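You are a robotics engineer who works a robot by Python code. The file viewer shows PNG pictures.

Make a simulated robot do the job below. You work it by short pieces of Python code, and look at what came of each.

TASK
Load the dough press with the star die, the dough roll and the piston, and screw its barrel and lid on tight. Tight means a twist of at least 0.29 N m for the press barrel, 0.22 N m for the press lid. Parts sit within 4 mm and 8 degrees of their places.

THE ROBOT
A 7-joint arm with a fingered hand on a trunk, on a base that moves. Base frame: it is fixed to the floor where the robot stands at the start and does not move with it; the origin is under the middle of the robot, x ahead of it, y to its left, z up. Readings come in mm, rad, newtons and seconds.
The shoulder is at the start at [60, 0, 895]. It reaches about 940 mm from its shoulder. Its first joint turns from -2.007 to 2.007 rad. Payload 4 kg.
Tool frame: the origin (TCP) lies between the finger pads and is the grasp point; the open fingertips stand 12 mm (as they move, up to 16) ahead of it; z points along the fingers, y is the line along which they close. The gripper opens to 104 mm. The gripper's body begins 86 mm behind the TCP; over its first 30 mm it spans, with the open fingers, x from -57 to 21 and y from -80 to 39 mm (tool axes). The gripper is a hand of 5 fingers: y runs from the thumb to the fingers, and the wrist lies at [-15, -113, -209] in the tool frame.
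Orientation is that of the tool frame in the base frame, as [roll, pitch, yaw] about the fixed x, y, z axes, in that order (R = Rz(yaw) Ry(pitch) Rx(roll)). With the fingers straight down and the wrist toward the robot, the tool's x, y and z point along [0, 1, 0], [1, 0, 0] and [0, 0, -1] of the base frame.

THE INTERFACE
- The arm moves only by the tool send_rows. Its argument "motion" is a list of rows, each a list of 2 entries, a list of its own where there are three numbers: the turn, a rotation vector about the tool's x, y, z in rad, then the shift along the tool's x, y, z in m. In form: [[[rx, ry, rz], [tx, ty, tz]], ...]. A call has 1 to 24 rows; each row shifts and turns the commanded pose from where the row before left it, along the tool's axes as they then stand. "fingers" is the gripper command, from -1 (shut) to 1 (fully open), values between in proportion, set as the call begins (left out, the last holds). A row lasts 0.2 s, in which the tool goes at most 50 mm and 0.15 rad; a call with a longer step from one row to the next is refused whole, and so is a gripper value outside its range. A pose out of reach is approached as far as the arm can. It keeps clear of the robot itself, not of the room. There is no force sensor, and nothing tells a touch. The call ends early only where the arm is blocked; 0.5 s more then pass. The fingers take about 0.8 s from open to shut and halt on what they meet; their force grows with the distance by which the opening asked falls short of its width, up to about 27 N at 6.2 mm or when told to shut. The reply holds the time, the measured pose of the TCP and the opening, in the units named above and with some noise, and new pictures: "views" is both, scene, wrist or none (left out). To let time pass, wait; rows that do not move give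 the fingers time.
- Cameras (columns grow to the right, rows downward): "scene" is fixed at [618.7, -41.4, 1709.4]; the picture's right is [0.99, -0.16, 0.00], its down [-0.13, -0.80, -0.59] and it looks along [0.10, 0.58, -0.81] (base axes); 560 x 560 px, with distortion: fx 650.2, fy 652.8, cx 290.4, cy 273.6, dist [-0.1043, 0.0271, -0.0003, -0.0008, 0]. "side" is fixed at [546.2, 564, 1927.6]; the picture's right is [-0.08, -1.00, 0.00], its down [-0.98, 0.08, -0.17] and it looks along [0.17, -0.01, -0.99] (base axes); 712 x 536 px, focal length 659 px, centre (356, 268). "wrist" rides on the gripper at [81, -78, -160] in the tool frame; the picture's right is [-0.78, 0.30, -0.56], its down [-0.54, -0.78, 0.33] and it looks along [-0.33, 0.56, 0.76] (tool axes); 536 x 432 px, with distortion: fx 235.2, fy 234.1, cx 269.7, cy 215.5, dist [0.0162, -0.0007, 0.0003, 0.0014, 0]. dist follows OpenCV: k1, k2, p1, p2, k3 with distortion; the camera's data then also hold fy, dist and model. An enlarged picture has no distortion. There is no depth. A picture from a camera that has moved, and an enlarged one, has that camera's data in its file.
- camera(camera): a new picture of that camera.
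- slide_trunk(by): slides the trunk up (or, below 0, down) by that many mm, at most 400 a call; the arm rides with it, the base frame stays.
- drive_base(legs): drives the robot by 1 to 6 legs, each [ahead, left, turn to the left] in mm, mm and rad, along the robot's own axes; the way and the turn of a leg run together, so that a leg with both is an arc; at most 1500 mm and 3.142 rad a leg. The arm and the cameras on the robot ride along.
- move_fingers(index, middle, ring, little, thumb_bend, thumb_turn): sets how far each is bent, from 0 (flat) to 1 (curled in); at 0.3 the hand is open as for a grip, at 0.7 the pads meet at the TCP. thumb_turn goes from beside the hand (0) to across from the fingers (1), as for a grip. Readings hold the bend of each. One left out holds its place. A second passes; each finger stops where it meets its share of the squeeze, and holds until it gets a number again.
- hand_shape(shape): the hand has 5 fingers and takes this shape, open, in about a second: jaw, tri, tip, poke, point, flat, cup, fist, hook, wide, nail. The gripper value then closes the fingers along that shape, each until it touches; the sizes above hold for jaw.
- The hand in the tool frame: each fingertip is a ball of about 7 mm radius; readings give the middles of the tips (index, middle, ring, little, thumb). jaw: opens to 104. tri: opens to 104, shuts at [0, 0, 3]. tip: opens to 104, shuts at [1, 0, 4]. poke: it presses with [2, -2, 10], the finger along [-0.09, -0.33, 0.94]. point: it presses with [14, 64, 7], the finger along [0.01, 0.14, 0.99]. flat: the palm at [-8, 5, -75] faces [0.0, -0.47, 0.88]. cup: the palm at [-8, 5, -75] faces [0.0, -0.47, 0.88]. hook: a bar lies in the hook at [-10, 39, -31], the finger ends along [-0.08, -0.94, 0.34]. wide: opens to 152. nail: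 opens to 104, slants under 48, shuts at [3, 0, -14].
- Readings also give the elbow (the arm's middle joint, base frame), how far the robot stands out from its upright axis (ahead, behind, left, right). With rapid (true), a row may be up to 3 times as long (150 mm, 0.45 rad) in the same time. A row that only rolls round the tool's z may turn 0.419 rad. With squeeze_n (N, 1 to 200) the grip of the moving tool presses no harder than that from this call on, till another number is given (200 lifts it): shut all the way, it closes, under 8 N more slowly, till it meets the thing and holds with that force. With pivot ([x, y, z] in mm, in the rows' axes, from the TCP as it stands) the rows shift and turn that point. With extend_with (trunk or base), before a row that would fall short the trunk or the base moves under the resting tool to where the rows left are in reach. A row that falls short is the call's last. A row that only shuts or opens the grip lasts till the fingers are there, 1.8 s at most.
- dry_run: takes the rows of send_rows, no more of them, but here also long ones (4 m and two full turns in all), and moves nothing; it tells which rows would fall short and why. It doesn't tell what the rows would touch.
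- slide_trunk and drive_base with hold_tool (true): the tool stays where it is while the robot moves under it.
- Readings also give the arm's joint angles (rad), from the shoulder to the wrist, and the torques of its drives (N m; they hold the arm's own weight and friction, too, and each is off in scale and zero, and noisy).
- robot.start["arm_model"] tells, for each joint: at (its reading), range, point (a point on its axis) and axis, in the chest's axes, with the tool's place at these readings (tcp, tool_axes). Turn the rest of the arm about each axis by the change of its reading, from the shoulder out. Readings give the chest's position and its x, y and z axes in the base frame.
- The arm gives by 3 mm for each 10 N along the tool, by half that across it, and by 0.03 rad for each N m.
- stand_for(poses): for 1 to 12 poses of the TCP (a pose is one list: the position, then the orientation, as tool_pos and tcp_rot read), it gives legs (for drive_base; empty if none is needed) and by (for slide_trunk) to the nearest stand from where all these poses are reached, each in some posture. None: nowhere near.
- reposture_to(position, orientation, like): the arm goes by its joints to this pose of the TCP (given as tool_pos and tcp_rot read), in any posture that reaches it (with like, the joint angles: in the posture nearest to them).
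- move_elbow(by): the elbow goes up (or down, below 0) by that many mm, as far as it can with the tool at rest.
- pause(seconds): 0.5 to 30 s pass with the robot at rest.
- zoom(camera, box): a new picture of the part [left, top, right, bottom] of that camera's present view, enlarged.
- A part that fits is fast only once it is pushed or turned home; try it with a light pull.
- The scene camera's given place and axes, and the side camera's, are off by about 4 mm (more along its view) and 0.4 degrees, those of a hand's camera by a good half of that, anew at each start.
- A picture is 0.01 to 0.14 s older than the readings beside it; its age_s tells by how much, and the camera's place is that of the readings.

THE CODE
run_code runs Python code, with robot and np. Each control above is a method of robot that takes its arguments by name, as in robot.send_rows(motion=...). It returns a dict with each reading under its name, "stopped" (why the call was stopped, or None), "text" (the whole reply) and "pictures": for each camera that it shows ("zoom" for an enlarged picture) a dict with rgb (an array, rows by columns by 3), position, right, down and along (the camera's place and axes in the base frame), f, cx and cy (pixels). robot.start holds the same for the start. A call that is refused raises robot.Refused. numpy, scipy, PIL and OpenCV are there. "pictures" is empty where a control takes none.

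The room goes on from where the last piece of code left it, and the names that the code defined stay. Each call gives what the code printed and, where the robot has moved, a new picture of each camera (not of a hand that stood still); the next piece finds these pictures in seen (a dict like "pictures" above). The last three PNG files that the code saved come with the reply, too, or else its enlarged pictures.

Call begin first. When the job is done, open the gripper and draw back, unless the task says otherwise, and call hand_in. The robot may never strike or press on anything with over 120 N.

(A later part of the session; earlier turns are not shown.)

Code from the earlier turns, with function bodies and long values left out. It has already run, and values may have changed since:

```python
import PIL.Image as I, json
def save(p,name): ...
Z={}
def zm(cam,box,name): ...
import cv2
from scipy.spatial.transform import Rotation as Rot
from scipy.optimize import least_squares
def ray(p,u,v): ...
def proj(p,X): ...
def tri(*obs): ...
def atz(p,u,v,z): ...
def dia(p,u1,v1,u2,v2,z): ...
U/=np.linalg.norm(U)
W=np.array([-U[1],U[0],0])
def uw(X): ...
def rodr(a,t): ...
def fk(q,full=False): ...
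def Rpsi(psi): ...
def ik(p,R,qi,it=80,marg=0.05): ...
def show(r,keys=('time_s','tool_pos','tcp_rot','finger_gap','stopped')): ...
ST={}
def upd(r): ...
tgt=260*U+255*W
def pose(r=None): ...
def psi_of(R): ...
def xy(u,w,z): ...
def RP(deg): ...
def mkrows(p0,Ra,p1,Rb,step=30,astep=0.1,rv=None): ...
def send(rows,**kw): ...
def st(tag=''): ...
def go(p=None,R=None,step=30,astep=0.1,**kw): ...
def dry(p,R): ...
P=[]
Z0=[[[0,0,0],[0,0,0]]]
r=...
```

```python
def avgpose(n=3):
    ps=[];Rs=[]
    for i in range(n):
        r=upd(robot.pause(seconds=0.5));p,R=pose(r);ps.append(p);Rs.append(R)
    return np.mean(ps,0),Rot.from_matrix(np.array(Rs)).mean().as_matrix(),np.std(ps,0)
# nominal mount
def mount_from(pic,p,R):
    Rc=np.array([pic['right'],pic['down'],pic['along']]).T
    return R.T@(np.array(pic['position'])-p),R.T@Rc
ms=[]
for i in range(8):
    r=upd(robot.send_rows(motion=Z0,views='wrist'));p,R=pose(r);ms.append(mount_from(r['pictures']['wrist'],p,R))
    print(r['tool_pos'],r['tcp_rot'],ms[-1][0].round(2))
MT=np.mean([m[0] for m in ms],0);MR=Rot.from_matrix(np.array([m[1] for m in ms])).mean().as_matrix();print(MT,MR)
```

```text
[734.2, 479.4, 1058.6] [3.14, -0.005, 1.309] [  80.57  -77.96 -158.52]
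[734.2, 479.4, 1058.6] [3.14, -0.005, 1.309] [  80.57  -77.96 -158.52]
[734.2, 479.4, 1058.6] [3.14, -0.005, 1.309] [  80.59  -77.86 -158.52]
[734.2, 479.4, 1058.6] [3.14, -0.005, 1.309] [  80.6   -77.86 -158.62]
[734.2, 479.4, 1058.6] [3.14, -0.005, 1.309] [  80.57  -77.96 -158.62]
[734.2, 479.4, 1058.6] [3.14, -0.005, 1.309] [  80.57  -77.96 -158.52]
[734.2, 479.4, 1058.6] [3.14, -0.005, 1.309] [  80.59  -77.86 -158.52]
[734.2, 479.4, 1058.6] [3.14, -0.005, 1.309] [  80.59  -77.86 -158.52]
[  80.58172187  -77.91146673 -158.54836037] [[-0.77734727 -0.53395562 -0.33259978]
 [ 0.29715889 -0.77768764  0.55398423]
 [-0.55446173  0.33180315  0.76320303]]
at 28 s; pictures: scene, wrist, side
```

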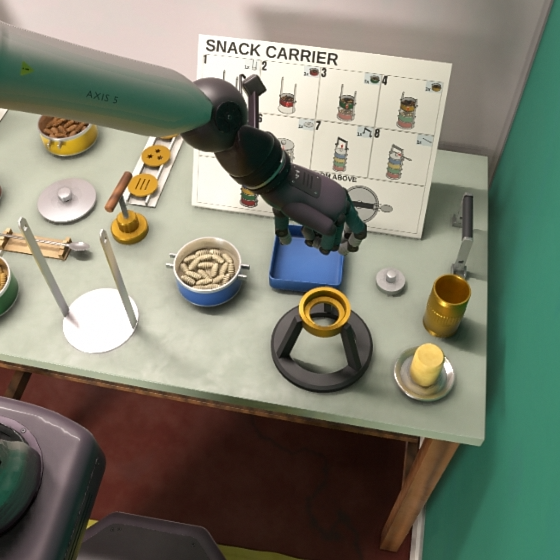

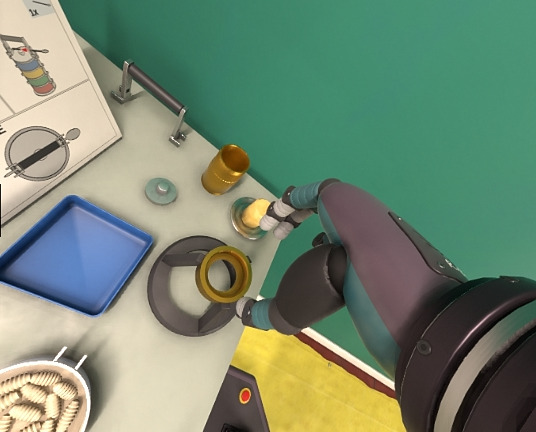

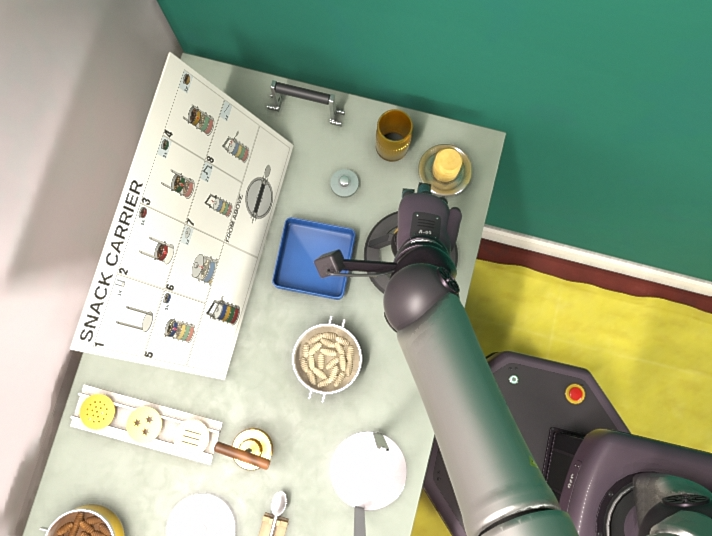

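```python
CMD=list(pose())
LOG=[]
def sync(): CMD[:]=list(pose())
def go(p=None,R=None,step=30,astep=0.1,rv=None,**kw):
    p0,Ra=CMD
    p=p0 if p is None else np.array(p,float);R=Ra if R is None else (RP(R) if np.isscalar(R) else R)
    r=send(mkrows(p0,Ra,p,R,step,astep,rv),**kw)
    if r['stopped'] or 'short' in r['text']:
        print('!!',r['text']);sync()
    else: CMD[:]=[p.copy(),R.copy()]
    return r
def err():
    p,R=pose();return (p-CMD[0]).round(1),np.degrees(Rot.from_matrix(R@CMD[1].T).as_rotvec()).round(2)
def wz(X,half=45,name=None):
    w=robot.camera(camera='wrist')['pictures']['wrist'];u,v=proj(w,X)[0]
    hw=half*536/432;u=np.clip(u,hw,536-hw);v=np.clip(v,half,432-half)
    z=robot.zoom(camera='wrist',box=[int(u-hw),int(v-half),int(u+hw),int(v+half)])['pictures']['zoom']
    z=dict(z);z['cmd']=(CMD[0].copy(),CMD[1].copy());z['meas']=pose();z['cam']='wrist';z['full']=w
    if name: Z[name]=z;save(z,name+'.png')
    return z
RING=np.array([747.5,454,929.])
V=[]
send(Z0*2,fingers=1)
for psi,z in ((-15,990),(15,975),(45,1000),(75,975),(105,1000),(135,975),(160,990)):
    R=RP(psi);p=RING-R@np.array([8,12,0]);p[2]=z
    r=go(p,R);v=wz(RING,55);V.append(v);p,Rm=pose()
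    print(psi,err(),mount_from(v,*CMD)[0].round(1),mount_from(v,p,Rm)[0].round(1),uw(ST['elbow']))
def sheet(pics,name,cols=3,sc=1.0):
    ims=[np.asarray(p['rgb'] if isinstance(p,dict) else p).astype('uint8') for p in pics]
    h=max(i.shape[0] for i in ims);w=max(i.shape[1] for i in ims);rows=-(-len(ims)//cols)
    o=np.zeros((rows*h,cols*w,3),'uint8')
    for k,i in enumerate(ims): o[k//cols*h:k//cols*h+i.shape[0],k%cols*w:k%cols*w+i.shape[1]]=i
    if sc!=1:o=cv2.resize(o,None,fx=sc,fy=sc,interpolation=cv2.INTER_AREA)
    I.fromarray(o).save(name)
sheet(V,'a.png',3,0.7)
```

```text
-15 (array([-0. , -0.9,  0.8]), array([-0.25, -0.03, -0.11])) [  80.5  -77.1 -159.8] [  80.6  -77.2 -159.4] [ 191.9  543.8 1428.2]
15 (array([-0.1, -0.3, -0.7]), array([-0.11, -0.24, -0.15])) [  80.1  -77.2 -158.9] [  79.7  -76.7 -160.1] [ 295.7  483.4 1474.9]
45 (array([ 0.5, -1.6,  0.8]), array([-0.06, -0.27, -0.35])) [  78.8  -77.6 -159.4] [  79.1  -76.9 -159.1] [ 425.7  341.8 1471.4]
75 (array([-0.7, -0.6,  0.3]), array([ 0.03, -0.01,  0.01])) [  80.   -79.3 -159.8] [  79.5  -78.3 -159.5] [ 540.5  241.8 1350.4]
105 (array([-0.2, -1.9,  0.1]), array([ 0.14,  0.27, -0.18])) [  80.1  -80.8 -159.3] [  79.7  -78.7 -159.2] [ 575.2  240.2 1272. ]
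135 (array([-0.7, -1.5, -0.6]), array([ 0.02,  0.02, -0.16])) [  82.   -79.1 -159.1] [  80.2  -78.8 -159.7] [ 592.8  299.1 1225.1]
160 (array([-0.7, -1.8, -0.6]), array([-0.18, -0.15, -0.41])) [  82.1  -78.5 -159.5] [  79.9  -79.7 -159.7] [ 586.4  355.1 1226.8]
at 45 s; pictures: scene, wrist, side, a.png
```

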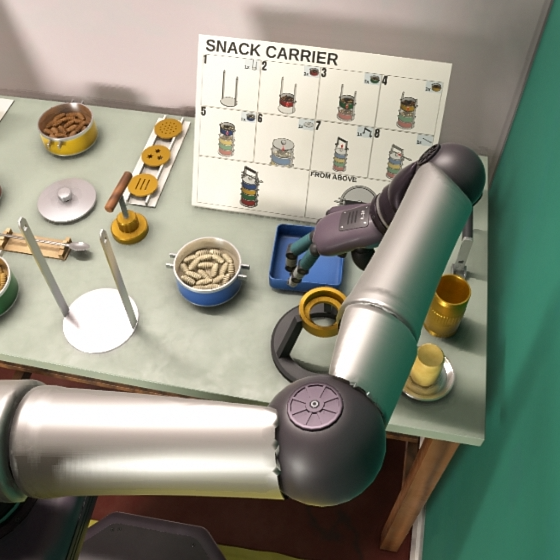

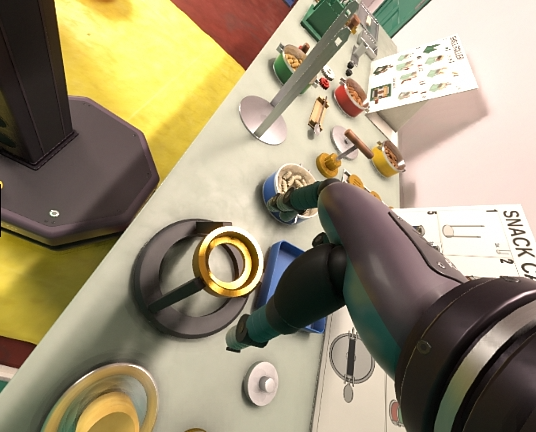

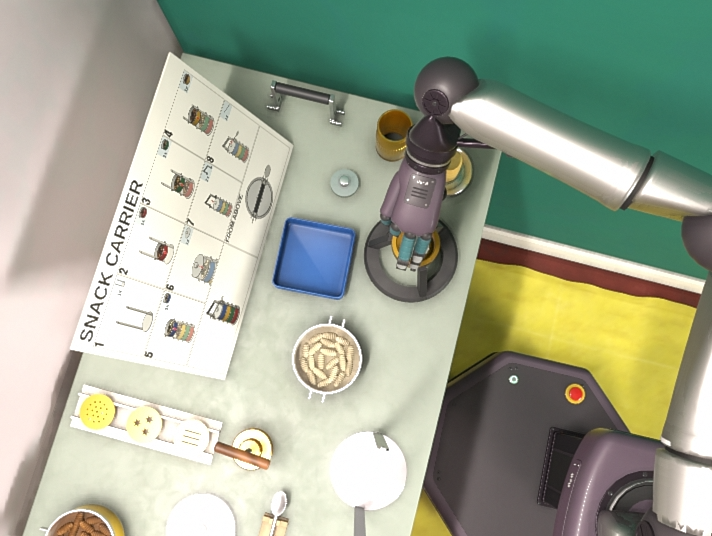

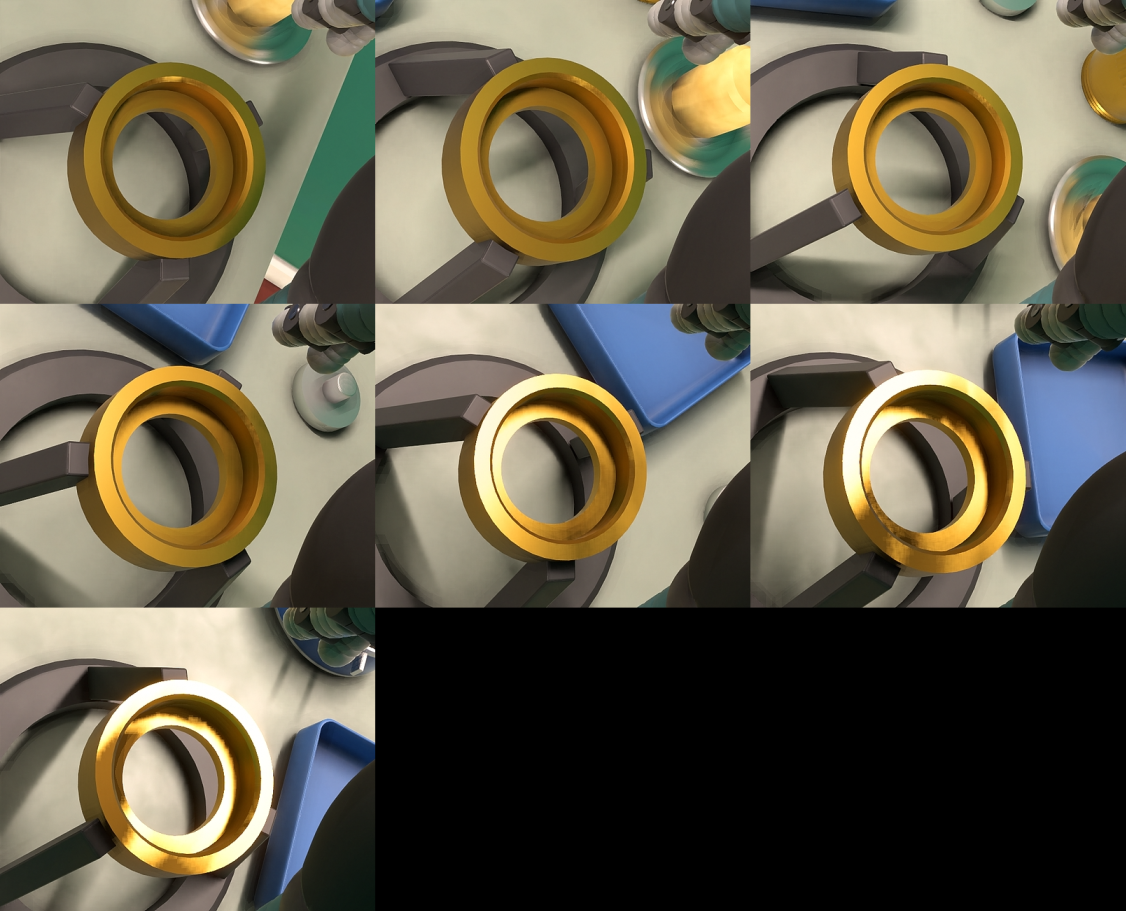

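```python
from scipy.ndimage import map_coordinates,gaussian_filter
def circ(c,r,ang,n=None):
    if n is None: a,b=np.array([1.,0,0]),np.array([0,1.,0])
    else:
        n=np.array(n,float)/np.linalg.norm(n);a=np.array([1.,0,0]);a=a-n*(a@n);a/=np.linalg.norm(a);b=np.cross(n,a)
    return np.array(c,float)+r*(np.outer(np.cos(ang),a)+np.outer(np.sin(ang),b))
def grads(p):
    if '_g' not in p:
        im=np.log(np.asarray(p['rgb'],float)+25)
        p['_g']=[(gaussian_filter(im[...,k],1.0,order=(0,1)),gaussian_filter(im[...,k],1.0,order=(1,0))) for k in range(3)]
    return p['_g']
def estr(p,uv,nn):
    s=0
    for gx,gy in grads(p):
        co=[uv[...,1],uv[...,0]]
        s=s+(map_coordinates(gx,co,order=1)*nn[...,0]+map_coordinates(gy,co,order=1)*nn[...,1])**2
    return np.sqrt(s)
def cpts(p,c,r,ang):
    uv=proj(p,circ(c,r,ang));t=proj(p,circ(c,r,ang+1e-3))-uv;t/=np.linalg.norm(t,axis=1)[:,None]
    return uv,np.c_[t[:,1],-t[:,0]]
ANG=np.linspace(0,2*np.pi,120,endpoint=False)
def coarse(p,c,rs,span=8,d=0.4,ang=ANG,cap=0.06):
    best=(-1,None)
    for dx in np.arange(-span,span+.01,d):
        for dy in np.arange(-span,span+.01,d):
            cc=np.array(c,float)+[dx,dy,0];s=0
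            for r in rs:
                uv,nn=cpts(p,cc,r,ang);s+=np.minimum(estr(p,uv,nn),cap).mean()
            if s>best[0]:best=(s,cc)
    return best[1]
def edges(p,c,r,k=3,ang=ANG,thr=0.012):
    uv,nn=cpts(p,c,r,ang);ts=np.arange(-k,k+.01,0.2)
    S_=estr(p,uv[:,None]+ts[None,:,None]*nn[:,None],np.repeat(nn[:,None],len(ts),1))
    j=S_.argmax(1);ok=(j>0)&(j<len(ts)-1)&(S_.max(1)>thr)
    return (uv+ts[j][:,None]*nn)[ok]
def rays(p,uv):
    uv=np.atleast_2d(uv)
    if p.get('dist') is not None: return np.array(p['position'],float),np.array([ray(p,*a)[1] for a in uv])
    d=np.array(p['along'])+np.outer((uv[:,0]-p['cx'])/p['f'],p['right'])+np.outer((uv[:,1]-p['cy'])/p.get('fy',p['f']),p['down'])
    return np.array(p['position'],float),d
def cres(p,uv,c,r):
    o,d=rays(p,uv);X=o+d*((c[2]-o[2])/d[:,2])[:,None];return np.linalg.norm(X[:,:2]-c[:2],axis=1)-r
def fit1(p,c,r,k=3,ang=ANG,it=3):
    c=np.array(c,float)
    for i in range(it):
        e=edges(p,c,r,k,ang)
        s=least_squares(lambda x:cres(p,e,np.r_[x[:2],c[2]],x[2]),np.r_[c[:2],r],loss='cauchy',f_scale=0.15)
        c[:2]=s.x[:2];r=s.x[2]
    good=np.abs(s.fun)<0.4
    return c,r,e[good],np.std(s.fun[good])
def over(p,circs=(),pts=(),X=()):
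    im=np.ascontiguousarray(np.asarray(p['rgb']).astype('uint8')).copy()
    for cr in circs:
        for u,v in proj(p,circ(cr[0],cr[1],np.linspace(0,2*np.pi,90),*cr[2:])): cv2.circle(im,(int(round(u)),int(round(v))),1,(255,0,255),-1)
    for u,v in pts: cv2.circle(im,(int(round(u)),int(round(v))),1,(0,0,255),-1)
    for x in X:
        u,v=proj(p,x)[0];cv2.drawMarker(im,(int(round(u)),int(round(v))),(255,0,0),cv2.MARKER_CROSS,9,1)
    return im
E=[];ims=[]
for v in V:
    c=coarse(v,RING,[36.9,31.1],8,0.5)
    a=fit1(v,c,36.9);b=fit1(v,a[0],a[1]*31.1/36.9)
    print(a[0].round(2),round(a[1],2),len(a[2]),round(a[3],2),'|',b[0].round(2),round(b[1],2),len(b[2]),round(b[3],2))
    E.append((a[2],b[2]));ims.append(over(v,pts=np.r_[a[2],b[2]]))
sheet(ims[:6],'a.png',3,0.8)
```

```text
[746.65 456.75 929.  ] 36.16 117 0.07 | [746.67 456.71 929.  ] 30.5 119 0.06
[746.74 454.7  929.  ] 36.06 72 0.07 | [746.84 454.67 929.  ] 30.4 116 0.06
[748.52 453.48 929.  ] 36.15 118 0.08 | [748.57 453.48 929.  ] 30.48 117 0.06
[749.08 453.08 929.  ] 36.13 119 0.07 | [749.13 453.06 929.  ] 30.45 117 0.06
[749.91 452.92 929.  ] 36.13 119 0.08 | [749.99 452.93 929.  ] 30.42 117 0.06
[750.22 453.87 929.  ] 36.19 120 0.06 | [750.28 453.87 929.  ] 30.44 112 0.06
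[751.67 455.26 929.  ] 36.21 119 0.06 | [751.73 455.2  929.  ] 30.43 103 0.07
at 45 s; pictures: a.png
```

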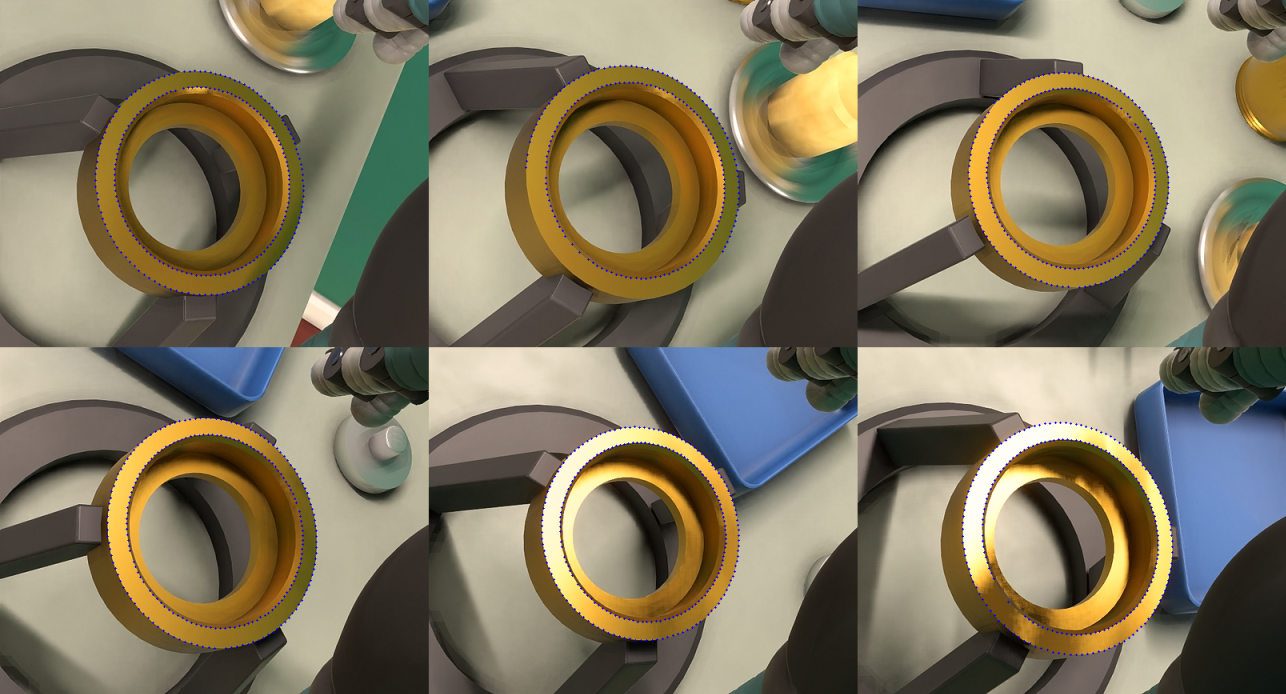

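```python
go(RING+[0,0,90],90)
for psi,tx,ty in ((70,0.4,0),(70,-0.35,0),(70,0,0.4),(70,0,-0.4),(20,0.3,-0.3),(20,-0.3,0.3)):
    R=RP(psi)@Rot.from_rotvec([tx,ty,0]).as_matrix();p=RING-R@np.array([8,12,85])
    r=go(p,R);v=wz(RING,55);V.append(v);print(psi,err(),uw(ST['elbow']))
go(RING+[0,0,110],20)
for v in V[7:]:
    c=coarse(v,RING,[36.2,30.5],8,0.5)
    a=fit1(v,c,36.2);b=fit1(v,a[0],a[1]*30.45/36.15)
    print(a[0].round(2),round(a[1],2),len(a[2]),round(a[3],2),'|',b[0].round(2),round(b[1],2),len(b[2]),round(b[3],2))
    E.append((a[2],b[2]))
sheet([over(v,pts=np.r_[e[0],e[1]]) for v,e in zip(V[7:],E[7:])],'a.png',3,0.6)
def camR(p): return np.array([p['right'],p['down'],p['along']]).T
def withpose(p,t,R):
    q=dict(p);q['position']=t;q['right'],q['down'],q['along']=R.T;return q
M0T=np.mean([mount_from(v,*v['meas'])[0] for v in V],0);M0R=Rot.from_matrix(np.array([mount_from(v,*v['meas'])[1] for v in V])).mean().as_matrix()
print(M0T)
def toolof(v,mode):
    if mode=='cam':
        R=camR(v)@M0R.T;return np.array(v['position'])-R@M0T,R
    return v[mode]
def wcam(v,x,mode='cam'):
    p,R=toolof(v,mode);return withpose(v,p+R@(M0T+x[:3]),R@Rot.from_rotvec(x[3:6]).as_matrix()@M0R)
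for mode in ('cam','meas','cmd'):
    def f(x):
        o=[]
        for v,e in zip(V,E):
            q=wcam(v,x,mode);o+=[cres(q,e[0],x[6:9],x[9]),cres(q,e[1],x[6:9],x[10])]
        return np.r_[np.concatenate(o),(x[9]-36.95)*20,x[:3]/2.*3,x[3:6]/0.004*3]
    s=least_squares(f,np.r_[np.zeros(6),RING,36.9,31.1]);print(mode,s.x.round(4),np.std(s.fun))
    if mode=='cam':XM=s.x[:6].copy()
```

```text
70 (array([ 0.9, -1.1, -1.5]), array([ 0.02, -0.19, -0.26])) [ 522.7  353.7 1386.8]
70 (array([ 1. , -1.6, -1. ]), array([-0.12,  0.23, -0.14])) [ 489.4  216.7 1405.4]
70 (array([-0.1, -0.3, -1.3]), array([-0.47,  0.05, -0.24])) [ 490.3  370.4 1415.8]
70 (array([-0.8, -1.2, -0.6]), array([ 0.01, -0.06, -0.07])) [ 414.1  332.3 1477.9]
20 (array([-0.5, -1.8, -0.9]), array([-0.15,  0.26, -0.27])) [ 404.7  443.8 1455.4]
20 (array([-0.3, -0.5, -1.6]), array([-0.33,  0.14, -0.11])) [ 466.8  264.4 1441.6]
[748.73 452.95 929.  ] 36.36 117 0.09 | [748.74 452.95 929.  ] 30.63 118 0.07
[747.16 453.8  929.  ] 36.04 112 0.09 | [747.25 453.89 929.  ] 30.35 110 0.1
[748.6  453.33 929.  ] 36.31 119 0.07 | [748.66 453.33 929.  ] 30.47 120 0.06
[748.86 453.29 929.  ] 36.11 116 0.12 | [748.97 453.3  929.  ] 30.42 106 0.14
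[747.01 455.13 929.  ] 36.17 116 0.09 | [747.05 455.12 929.  ] 30.52 98 0.08
[747.24 455.22 929.  ] 36.12 116 0.07 | [747.3  455.23 929.  ] 30.44 99 0.08
[  80.02342798  -78.10438731 -159.57342195]
cam [ 1.997200e+00  7.260000e-01 -3.209100e+00 -1.800000e-03 -4.300000e-03
 -2.000000e-04  7.493368e+02  4.557121e+02  9.295346e+02  3.675410e+01
  3.091680e+01] 0.4834421846702227
meas [ 1.073400e+00  4.697000e-01 -6.836400e+00  5.000000e-04  4.800000e-03
 -1.200000e-03  7.481149e+02  4.560467e+02  9.309260e+02  3.686610e+01
  3.103750e+01] 0.4671476610756543
cmd [ 2.375600e+00  2.365100e+00 -7.820900e+00  7.800000e-03 -6.000000e-04
 -1.700000e-03  7.482643e+02  4.575026e+02  9.320923e+02  3.685970e+01
  3.105900e+01] 0.6863947458387835
at 64 s; pictures: scene, wrist, side, a.png
```

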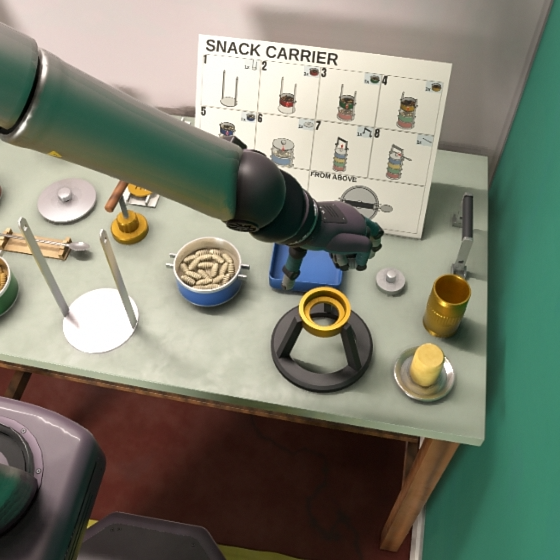

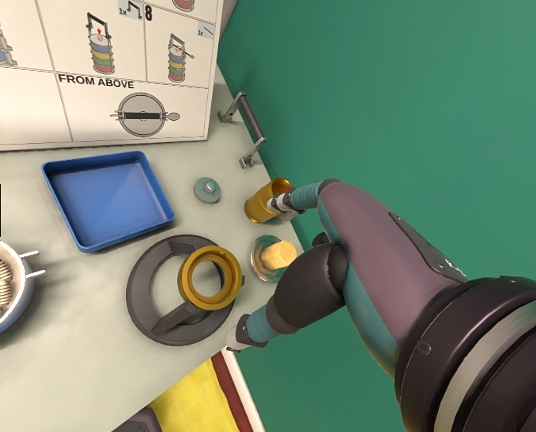

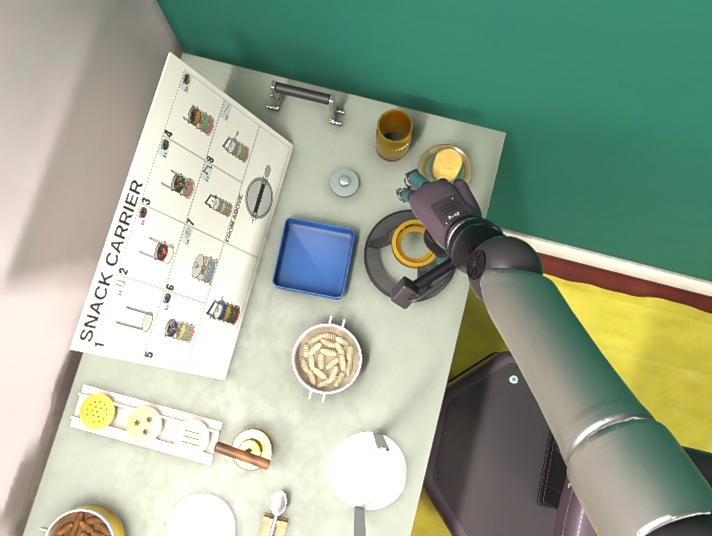

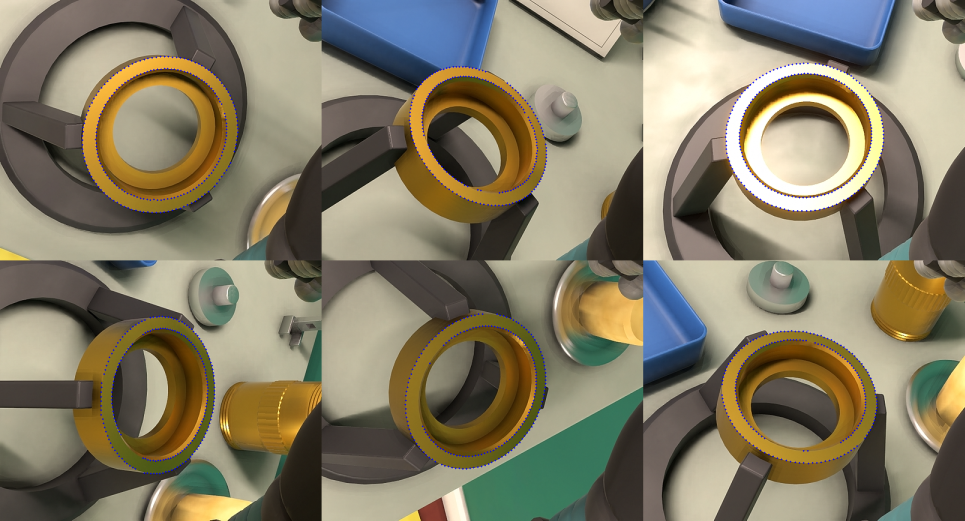

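```python
np.set_printoptions(suppress=True,linewidth=160,precision=3)
for v in V:
    pc,Rc=toolof(v,'cam');pm,Rm=v['meas'];pk,Rk=v['cmd']
    print((pc-pm).round(1),(Rot.from_matrix(Rc@Rm.T).as_rotvec()*1000).round(1),'|',(np.array(v['position'])-(pm+Rm@M0T)).round(1),'| cam-cmd',(pc-pk).round(1),(Rot.from_matrix(Rc@Rk.T).as_rotvec()*1000).round(1), '| meas-cmd',(pm-pk).round(1),(Rot.from_matrix(Rm@Rk.T).as_rotvec()*1000).round(1))
```

```text
[ 1.1  0.4 -0.2] [0.5 0.4 1.1] | [ 1.   0.3 -0.1] | cam-cmd [ 1.  -0.4  0.6] [-3.8 -0.1 -0.9] | meas-cmd [-0.  -0.9  0.8] [-4.3 -0.5 -2. ]
[1.3 0.1 0.4] [0.2 1.4 0.2] | [1.5 0.1 0.5] | cam-cmd [ 1.2 -0.1 -0.3] [-1.8 -2.8 -2.4] | meas-cmd [-0.1 -0.3 -0.7] [-2.  -4.2 -2.6]
[ 1.4  0.1 -0.4] [-2.   0.   2.1] | [ 1.4  0.2 -0.4] | cam-cmd [ 2.  -1.5  0.4] [-3.  -4.7 -4.1] | meas-cmd [ 0.5 -1.6  0.8] [-1.  -4.7 -6.2]
[ 1.  -0.7  0.2] [-0.4 -2.7 -2.7] | [ 0.4 -0.4 -0. ] | cam-cmd [ 0.3 -1.3  0.5] [ 0.1 -2.9 -2.5] | meas-cmd [-0.7 -0.6  0.3] [ 0.6 -0.2  0.2]
[ 0.6 -0.8 -0.5] [-1.  -0.  -1.8] | [ 0.4 -0.5 -0.4] | cam-cmd [ 0.4 -2.7 -0.4] [ 1.4  4.8 -5. ] | meas-cmd [-0.2 -1.9  0.1] [ 2.4  4.8 -3.2]
[ 0.1 -0.7  0.1] [-0.5  1.5  0. ] | [ 0.3 -0.6  0.2] | cam-cmd [-0.7 -2.2 -0.5] [-0.1  1.9 -2.8] | meas-cmd [-0.7 -1.5 -0.6] [ 0.4  0.4 -2.8]
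[ 1.5 -0.2  0.3] [ 1.9  0.2 -0.3] | [ 1.5 -0.5  0.1] | cam-cmd [ 0.8 -2.  -0.3] [-1.3 -2.5 -7.4] | meas-cmd [-0.7 -1.8 -0.6] [-3.1 -2.7 -7.1]
[-0.3 -0.2  0. ] [0.3 1.8 0.1] | [ 0.1 -0.3  0.2] | cam-cmd [ 0.7 -1.3 -1.4] [ 0.5 -1.5 -4.4] | meas-cmd [ 0.9 -1.1 -1.5] [ 0.3 -3.3 -4.5]
[-0.8 -0.3  0.2] [-0.3 -0.9  0.1] | [-1.  -0.3  0.1] | cam-cmd [ 0.2 -1.9 -0.8] [-2.5  3.1 -2.4] | meas-cmd [ 1.  -1.6 -1. ] [-2.2  4.  -2.5]
[ 0.6 -1.6  0.3] [ 1.4 -0.8 -0.1] | [ 0.4 -1.9  0.2] | cam-cmd [ 0.4 -1.9 -1. ] [-6.7  0.  -4.3] | meas-cmd [-0.1 -0.3 -1.3] [-8.1  0.9 -4.2]
[ 0.  -0.2 -1.2] [-1.   1.1 -0.7] | [ 0.1  0.1 -1. ] | cam-cmd [-0.8 -1.4 -1.8] [-0.9 -0.  -2. ] | meas-cmd [-0.8 -1.2 -0.6] [ 0.2 -1.1 -1.3]
[ 0.8  1.6 -1.4] [ 0.4 -0.9  1.1] | [ 0.6  1.5 -1.4] | cam-cmd [ 0.3 -0.2 -2.3] [-2.2  3.7 -3.7] | meas-cmd [-0.5 -1.8 -0.9] [-2.6  4.6 -4.8]
[ 0.5 -0.1  1. ] [ 2.9 -0.3 -0.8] | [ 0.5 -0.4  1. ] | cam-cmd [ 0.2 -0.6 -0.6] [-2.8  2.  -2.7] | meas-cmd [-0.3 -0.5 -1.6] [-5.7  2.4 -1.9]
at 64 s; pictures: none, as the robot has not moved
```

```python
def toolof(v,mode='avg'):
    R=camR(v)@M0R.T;p=np.array(v['position'])-R@M0T
    if mode=='cam':return p,R
    if mode=='avg':return (p+v['meas'][0])/2,Rot.from_matrix(np.array([R,v['meas'][1]])).mean().as_matrix()
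    return v[mode]
def wcam(v,x=None,mode='avg',d=None):
    x=XM if x is None else x
    p,R=toolof(v,mode)
    if d is not None: p=p+d[:3];R=Rot.from_rotvec(d[3:]).as_matrix()@R
    return withpose(v,p+R@(M0T+x[:3]),R@Rot.from_rotvec(x[3:6]).as_matrix()@M0R)
def f(x):
    o=[]
    for i,(v,e) in enumerate(zip(V,E)):
        d=x[11+6*i:17+6*i];q=wcam(v,x,'avg',d);o+=[cres(q,e[0][::3],x[6:9],x[9])/0.15,cres(q,e[1][::3],x[6:9],x[10])/0.15,d[:3]/0.37,d[3:]/0.0008]
    return np.r_[np.concatenate(o),(x[9]-36.9)/0.15,x[:3]/3.,x[3:6]/0.004]
s=least_squares(f,np.r_[np.zeros(6),RING,36.9,31.1,np.zeros(6*len(V))],x_scale='jac');print(s.x[:11]);print(np.sqrt(np.diag(np.linalg.inv(s.jac.T@s.jac)))[:11]);print(s.x[11:].reshape(-1,6)[:,:3].std(0))
XM=s.x[:6].copy();RING=s.x[6:9].copy();RO,RI=s.x[9:11]
go(xy(500,690,1200),20)
r=upd(robot.slide_trunk(by=60));sync()
cur=np.array(ST['robot x, y, heading']);h=cur[2];d=xy(200,335,0)[:2]-cur[:2]
r=upd(robot.drive_base(legs=[[float(d@[np.cos(h),np.sin(h)]),float(d@[-np.sin(h),np.cos(h)]),0]]));print(r['text']);sync();st()
```

```text
[  2.361   1.076  -3.769  -0.002  -0.003   0.003 748.784 455.835 930.331  36.645  30.865]
[0.382 0.402 0.902 0.001 0.001 0.002 0.145 0.144 0.389 0.124 0.105]
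[0.315 0.27  0.209]
time_s: 69.2
tool_pos: [675.7, 587.5, 1255.0]
tcp_rot: [3.14, 0.002, 1.922]
finger_gap: 98.5
shape: tri
bend: [0.3, 0.3, 0.95, 0.96, 0.34, 0.97]
fingertips: [[8.7, 58.8, 3.3], [-9.3, 59.0, 4.3], [-24.9, -7.6, -55.2], [-35.7, -7.7, -60.9], [-0.2, -58.6, 0.2]]
joint angles: [-0.782, 0.459, -1.658, 1.88, 0.564, 0.689, -0.15]
joint torques: [-0.76, -7.3, -4.64, -9.09, 0.34, -0.82, 0.04]
elbow: [241.8, 448.9, 1545.0]
trunk travel left (down, up): [-811.0, 179.0]
robot x, y, heading: [295.1, 253.7, 1.256]
stands out: [489.0, 276.0, 278.0, 329.0]
chest position: [296.1, 253.4, 1234.0]
chest axes: [[0.3081, 0.9513, -0.0006], [-0.9513, 0.3081, -0.0003], [-0.0001, 0.0007, 1.0]]
 t 69.2 p [ 675.7  587.5 1255. ] uw [449.6 774.3] psi 20.1 tilt [ 0.13 -0.08] gap 98.5 elb [  83.8  503.  1545. ] q [-0.78  0.46 -1.66  1.88  0.56  0.69 -0.15]
at 69 s; pictures: scene, wrist, side
```

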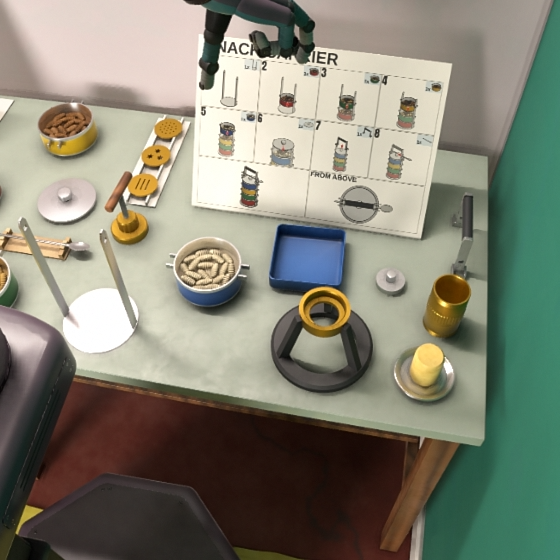

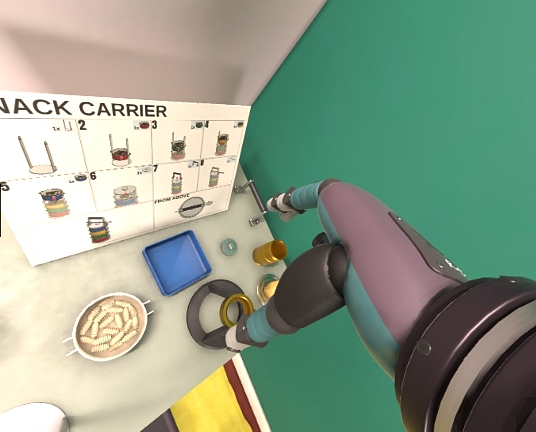

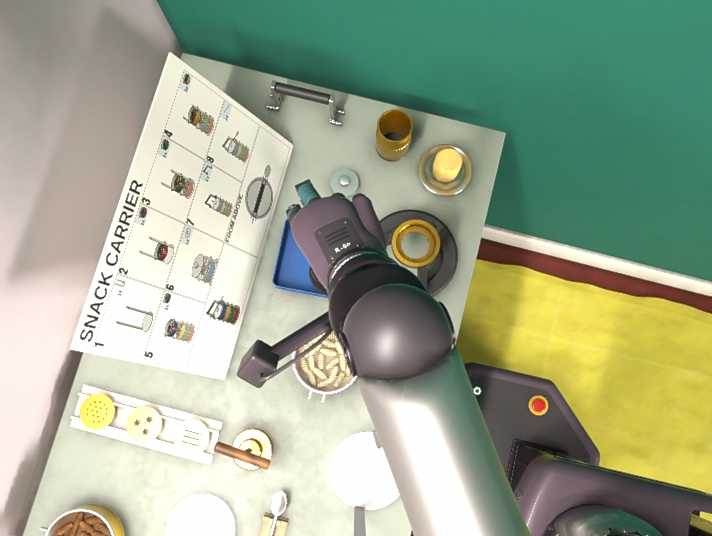

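```python
DIE=np.array([506.7,911.4,837.2])
dry(DIE*[1,1,0]+[0,0,1150],-8);dry(DIE+[0,0,3],-8)
go(xy(175,1000,1150),-8,step=35,fingers=0.45);st()
go(DIE+[-5,-10,100],-8,step=25);st()
d1=wz(DIE,45,'d1')
```

```text
every row is in reach
fingertips at the last pose, as now bent (base frame): [[566.0, 911.0, 1149.0], [564.0, 893.0, 1148.0], [496.0, 886.0, 1207.0], [494.0, 875.0, 1213.0], [448.0, 918.0, 1151.0]]
every row is in reach
fingertips at the last pose, as now bent (base frame): [[566.0, 911.0, 839.0], [564.0, 893.0, 838.0], [496.0, 886.0, 897.0], [494.0, 876.0, 903.0], [448.0, 918.0, 841.0]]
 t 72.8 p [ 491.3  887.9 1152.8] uw [178. 999.] psi -7.9 tilt [ 0.18 -0.2 ] gap 77.3 elb [ -41.2  629.6 1335. ] q [-0.77  1.27 -1.49  1.11  0.69  1.33  1.11]
 t 75.1 p [503.3 898.9 942.8] uw [ 185.8 1013.3] psi -7.9 tilt [ 0.18 -0.2 ] gap 77.3 elb [ -38.4  656.7 1228.7] q [-0.72  1.59 -1.32  1.08  0.83  1.08  1.27]
at 75 s; pictures: scene, wrist, side, d1.png
```

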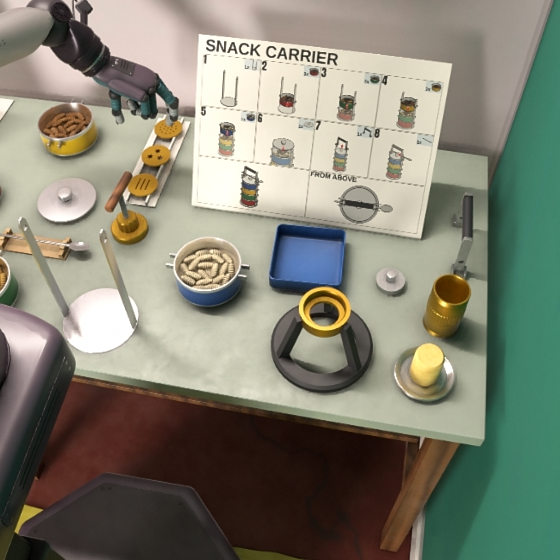

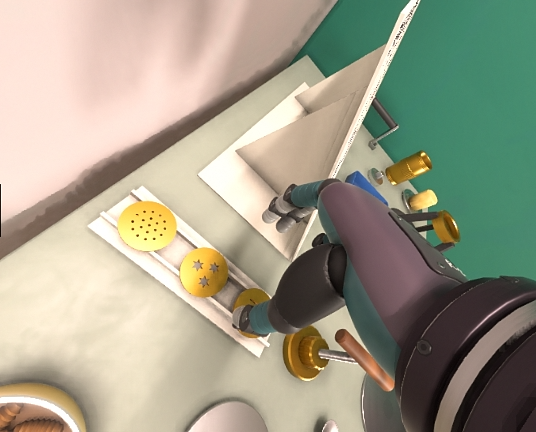

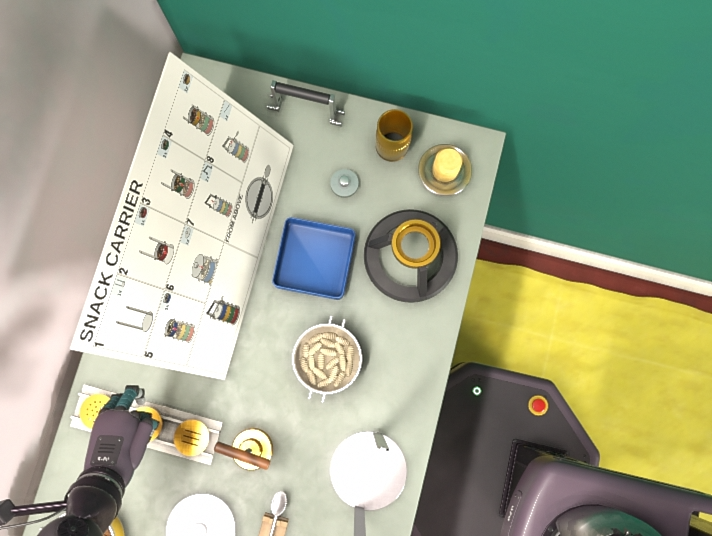

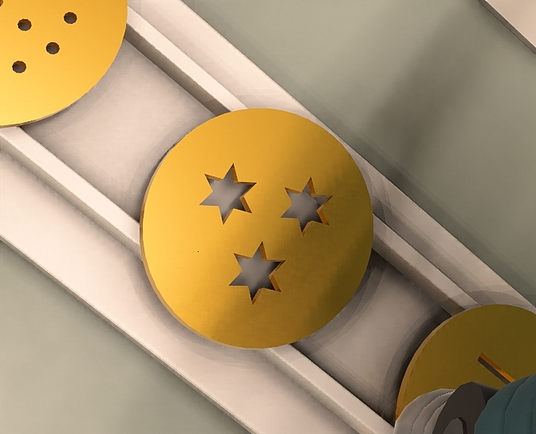

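```python
r=upd(robot.pause(seconds=1));st();print(err(),ST['chest position'])
DV=[d1]
for off,psi in (([-30,-25,60],-8),([10,-15,75],5),([-5,0,40],-8)):
    go(DIE+off,psi,step=20);DV.append(wz(DIE,50));print(err())
def multifit(views,c,r,rprior=None,k=3,span=8,ang=ANG,fixed=()):
    Es=[];Q=[]
    for v in views:
        q=wcam(v) if v.get('cam')=='wrist' else v
        cc=coarse(q,c,[r],span,0.5,ang);a=fit1(q,cc,r,k,ang);Es.append(a[2]);Q.append(q);print('  ',a[0],round(a[1],2),len(a[2]),round(a[3],2))
    def f(x):
        o=[]
        for i,(v,e) in enumerate(zip(views,Es)):
            d=x[4+6*i:10+6*i];q=wcam(v,None,'avg',d);o+=[cres(q,e[::2],x[:3],x[3])/0.2,d[:3]/0.37,d[3:]/0.0008]
        if rprior:o.append([(x[3]-rprior[0])/rprior[1]])
        return np.concatenate(o)
    s=least_squares(f,np.r_[c,r,np.zeros(6*len(views))],x_scale='jac')
    print('fit',s.x[:4],'+-',np.sqrt(np.diag(np.linalg.inv(s.jac.T@s.jac)))[:4])
    return s.x[:3],s.x[3],[over(q,pts=e) for q,e in zip(Q,Es)]
c,r,ims=multifit(DV,DIE,28.5)
sheet(ims,'a.png',2,0.9)
```

```text
t 76.1 p [503.2 898.8 942.8] uw [ 185.7 1013.2] psi -7.9 tilt [ 0.12 -0.25] gap 77.3 elb [ -38.4  656.7 1228.7] q [-0.72  1.59 -1.32  1.08  0.83  1.08  1.27]
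(array([ 1.5, -2.6,  5.6]), array([-0.25, -0.12,  0.11])) [294.9, 255.7, 1234.7]
(array([-0.7,  0. ,  3. ]), array([-0.25, -0.12,  0.11]))
(array([ 0.7, -0.1,  2.8]), array([-0.18,  0.13, -0.06]))
(array([-0.4, -1.6,  2.1]), array([-0.22,  0.07,  0.1 ]))
   [507.696 912.226 837.2  ] 28.27 110 0.08
   [505.359 912.421 837.2  ] 28.12 103 0.09
   [506.604 912.689 837.2  ] 28.2 115 0.07
   [506.093 912.925 837.2  ] 28.14 105 0.08
fit [508.124 910.942 832.038  28.815] +- [0.6   0.581 1.762 0.211]
at 80 s; pictures: scene, wrist, side, a.png
```

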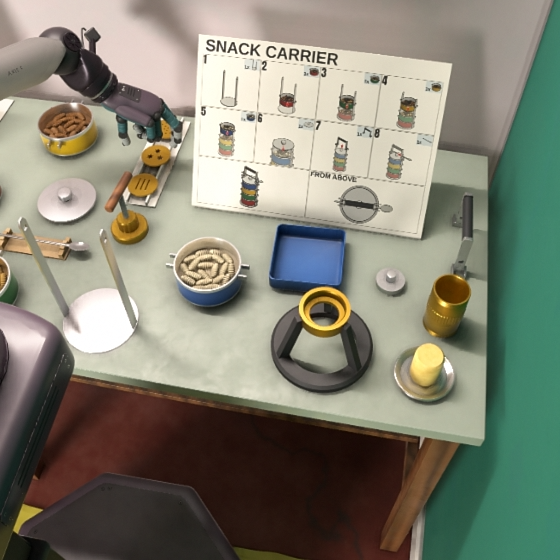

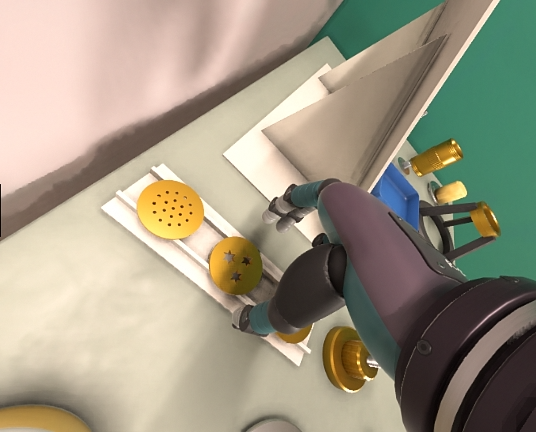

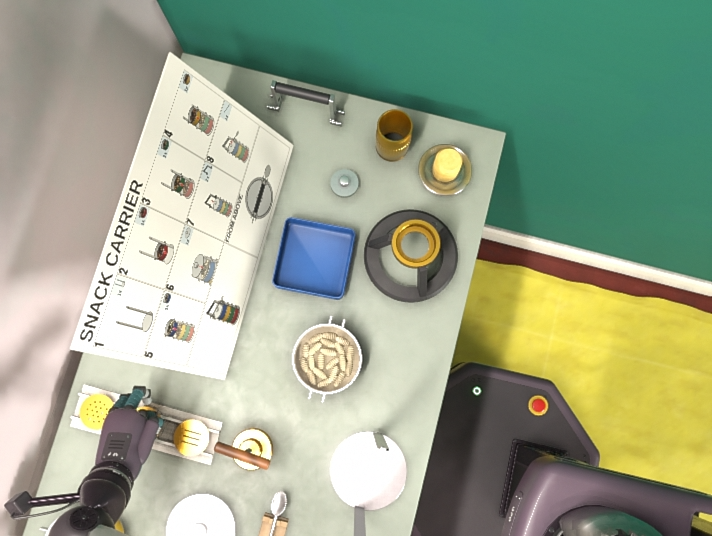

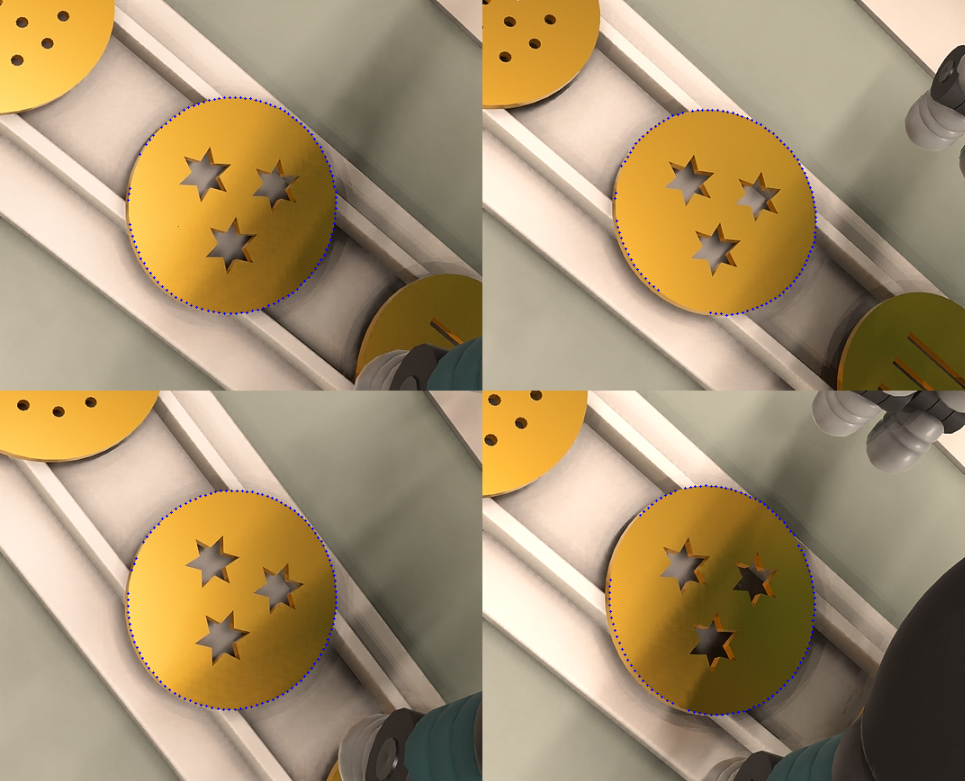

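```python
go(DIE+[-20,-15,125],-8,step=20)
for uu,ww,z,psi in ((165,990,975,40),(160,980,975,71),(150,950,985,88),(130,1010,975,71),(140,1030,965,30),(185,1040,945,-8)):
    go(xy(uu,ww,z),psi,step=20);DV.append(wz(DIE,42));print(err(),uw(ST['elbow']))
c,r,ims=multifit(DV,np.array([507,912,835.]),28.4)
sheet(ims[4:],'a.png',3,0.7)
```

```text
(array([ 0.1, -1.4,  2.4]), array([-0.03, -0.14, -0.17])) [ -18.5  625.5 1378.2]
(array([-0.9, -0.4,  3.5]), array([-0.09, -0.15, -0.11])) [ 172.   654.9 1464.1]
(array([-0.4, -2.3,  2.3]), array([ 0.25, -0.3 ,  0.02])) [ 255.9  638.5 1470.7]
(array([-0.4, -0.3,  2.4]), array([ 0.18, -0.12, -0.29])) [ 127.5  663.1 1444.8]
(array([-1.7, -1.2,  2.1]), array([ 0.07,  0.21, -0.08])) [ -46.2  632.  1305.9]
(array([ 0. , -1.5,  2.3]), array([-0.05,  0.04, -0.01])) [ -15.5  672.  1225.9]
   [508.264 911.568 835.   ] 28.5 110 0.08
   [506.273 911.784 835.   ] 28.39 103 0.09
   [507.267 912.149 835.   ] 28.46 115 0.08
   [506.829 911.972 835.   ] 28.44 105 0.08
   [507.554 912.448 835.   ] 28.51 89 0.11
   [507.308 914.371 835.   ] 28.55 90 0.08
   [507.584 913.35  835.   ] 28.46 88 0.09
   [507.635 913.796 835.   ] 28.44 95 0.1
   [507.813 913.502 835.   ] 28.48 110 0.08
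   [506.942 911.954 835.   ] 28.47 99 0.09
fit [506.549 912.804 836.987  28.264] +- [0.193 0.128 0.395 0.041]
at 93 s; pictures: scene, wrist, side, a.png
```

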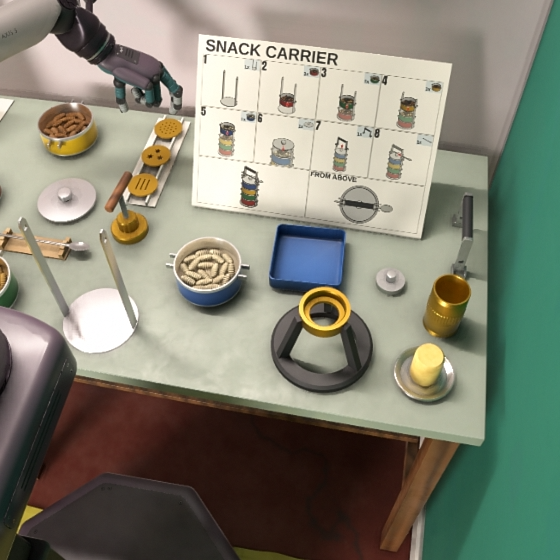

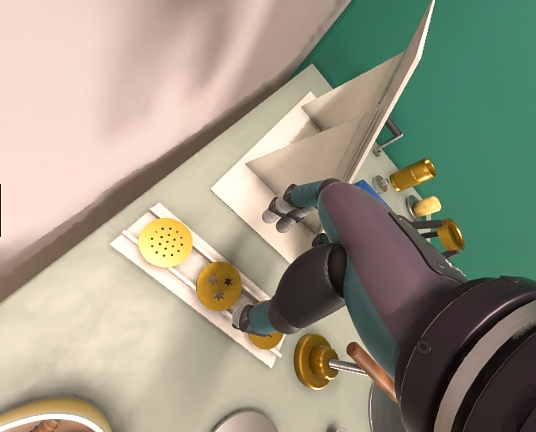

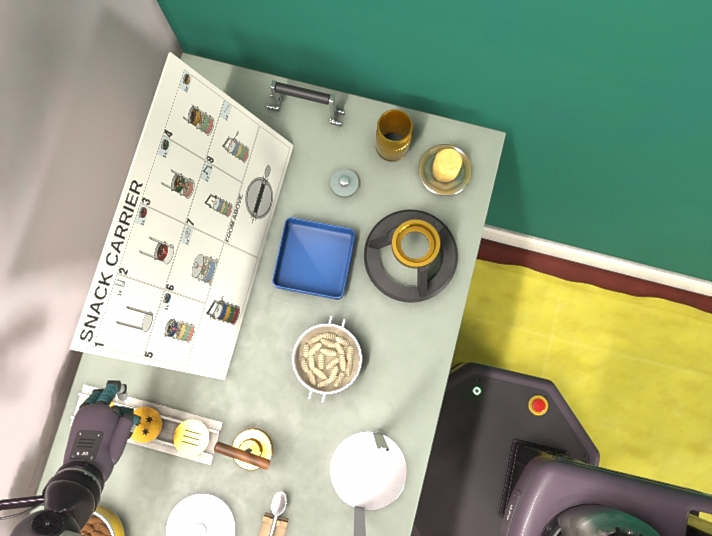

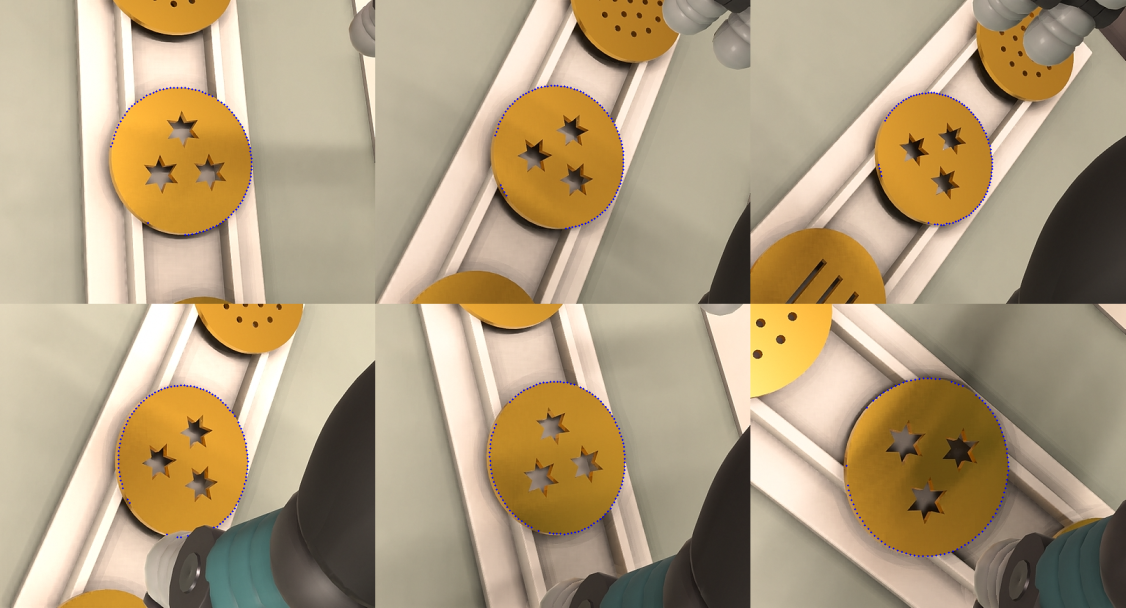

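```python
DIE=np.array([506.6,912.7,836.8]);RD=28.3
CMD[0]=CMD[0]+np.array([-0.4,-1.2,2.4])
R=RP(-10);G=DIE-R@np.array([0,0.5,0]);G[2]=839.3
go(G+[0,0,40],R,step=20,fingers=0.4);print(err())
go(G+[0,0,14],R,step=8);print(err(),ST['fingertips'],ST['joint torques'])
a=wz(DIE,70)
go(G,R,step=4);print(err(),ST['fingertips'],ST['joint torques'])
b=wz(DIE,70)
def tipsW(v=None):
    p,R=toolof(v) if v else pose();return p+np.array(ST['fingertips'])@R.T
sheet([a,over(wcam(b),circs=[(DIE,RD)],X=tipsW(b)[[0,1,4]])],'a.png',2)
zm('scene',[120,115,200,195],'b')
```

```text
(array([-2.3,  0. ,  0.9]), array([-0.31, -0.1 , -0.13]))
(array([-0. ,  0.4, -0.2]), array([-0.31, -0.1 , -0.13])) [[9.0, 42.6, 3.9], [-9.0, 43.6, 4.1], [-24.7, -7.0, -55.0], [-37.2, -7.7, -61.8], [-0.4, -44.5, 3.4]] [-0.67, -24.53, -7.37, -2.08, -0.53, -0.31, 0.04]
(array([-0.6,  0.7, -1.2]), array([-0.31, -0.1 , -0.13])) [[9.0, 42.6, 3.9], [-9.0, 43.6, 4.1], [-24.7, -7.0, -55.0], [-37.2, -7.7, -61.8], [-0.4, -44.5, 3.4]] [-0.25, -23.89, -7.5, -2.15, -0.56, -0.35, 0.06]
at 97 s; pictures: scene, wrist, side, a.png, b.png
```

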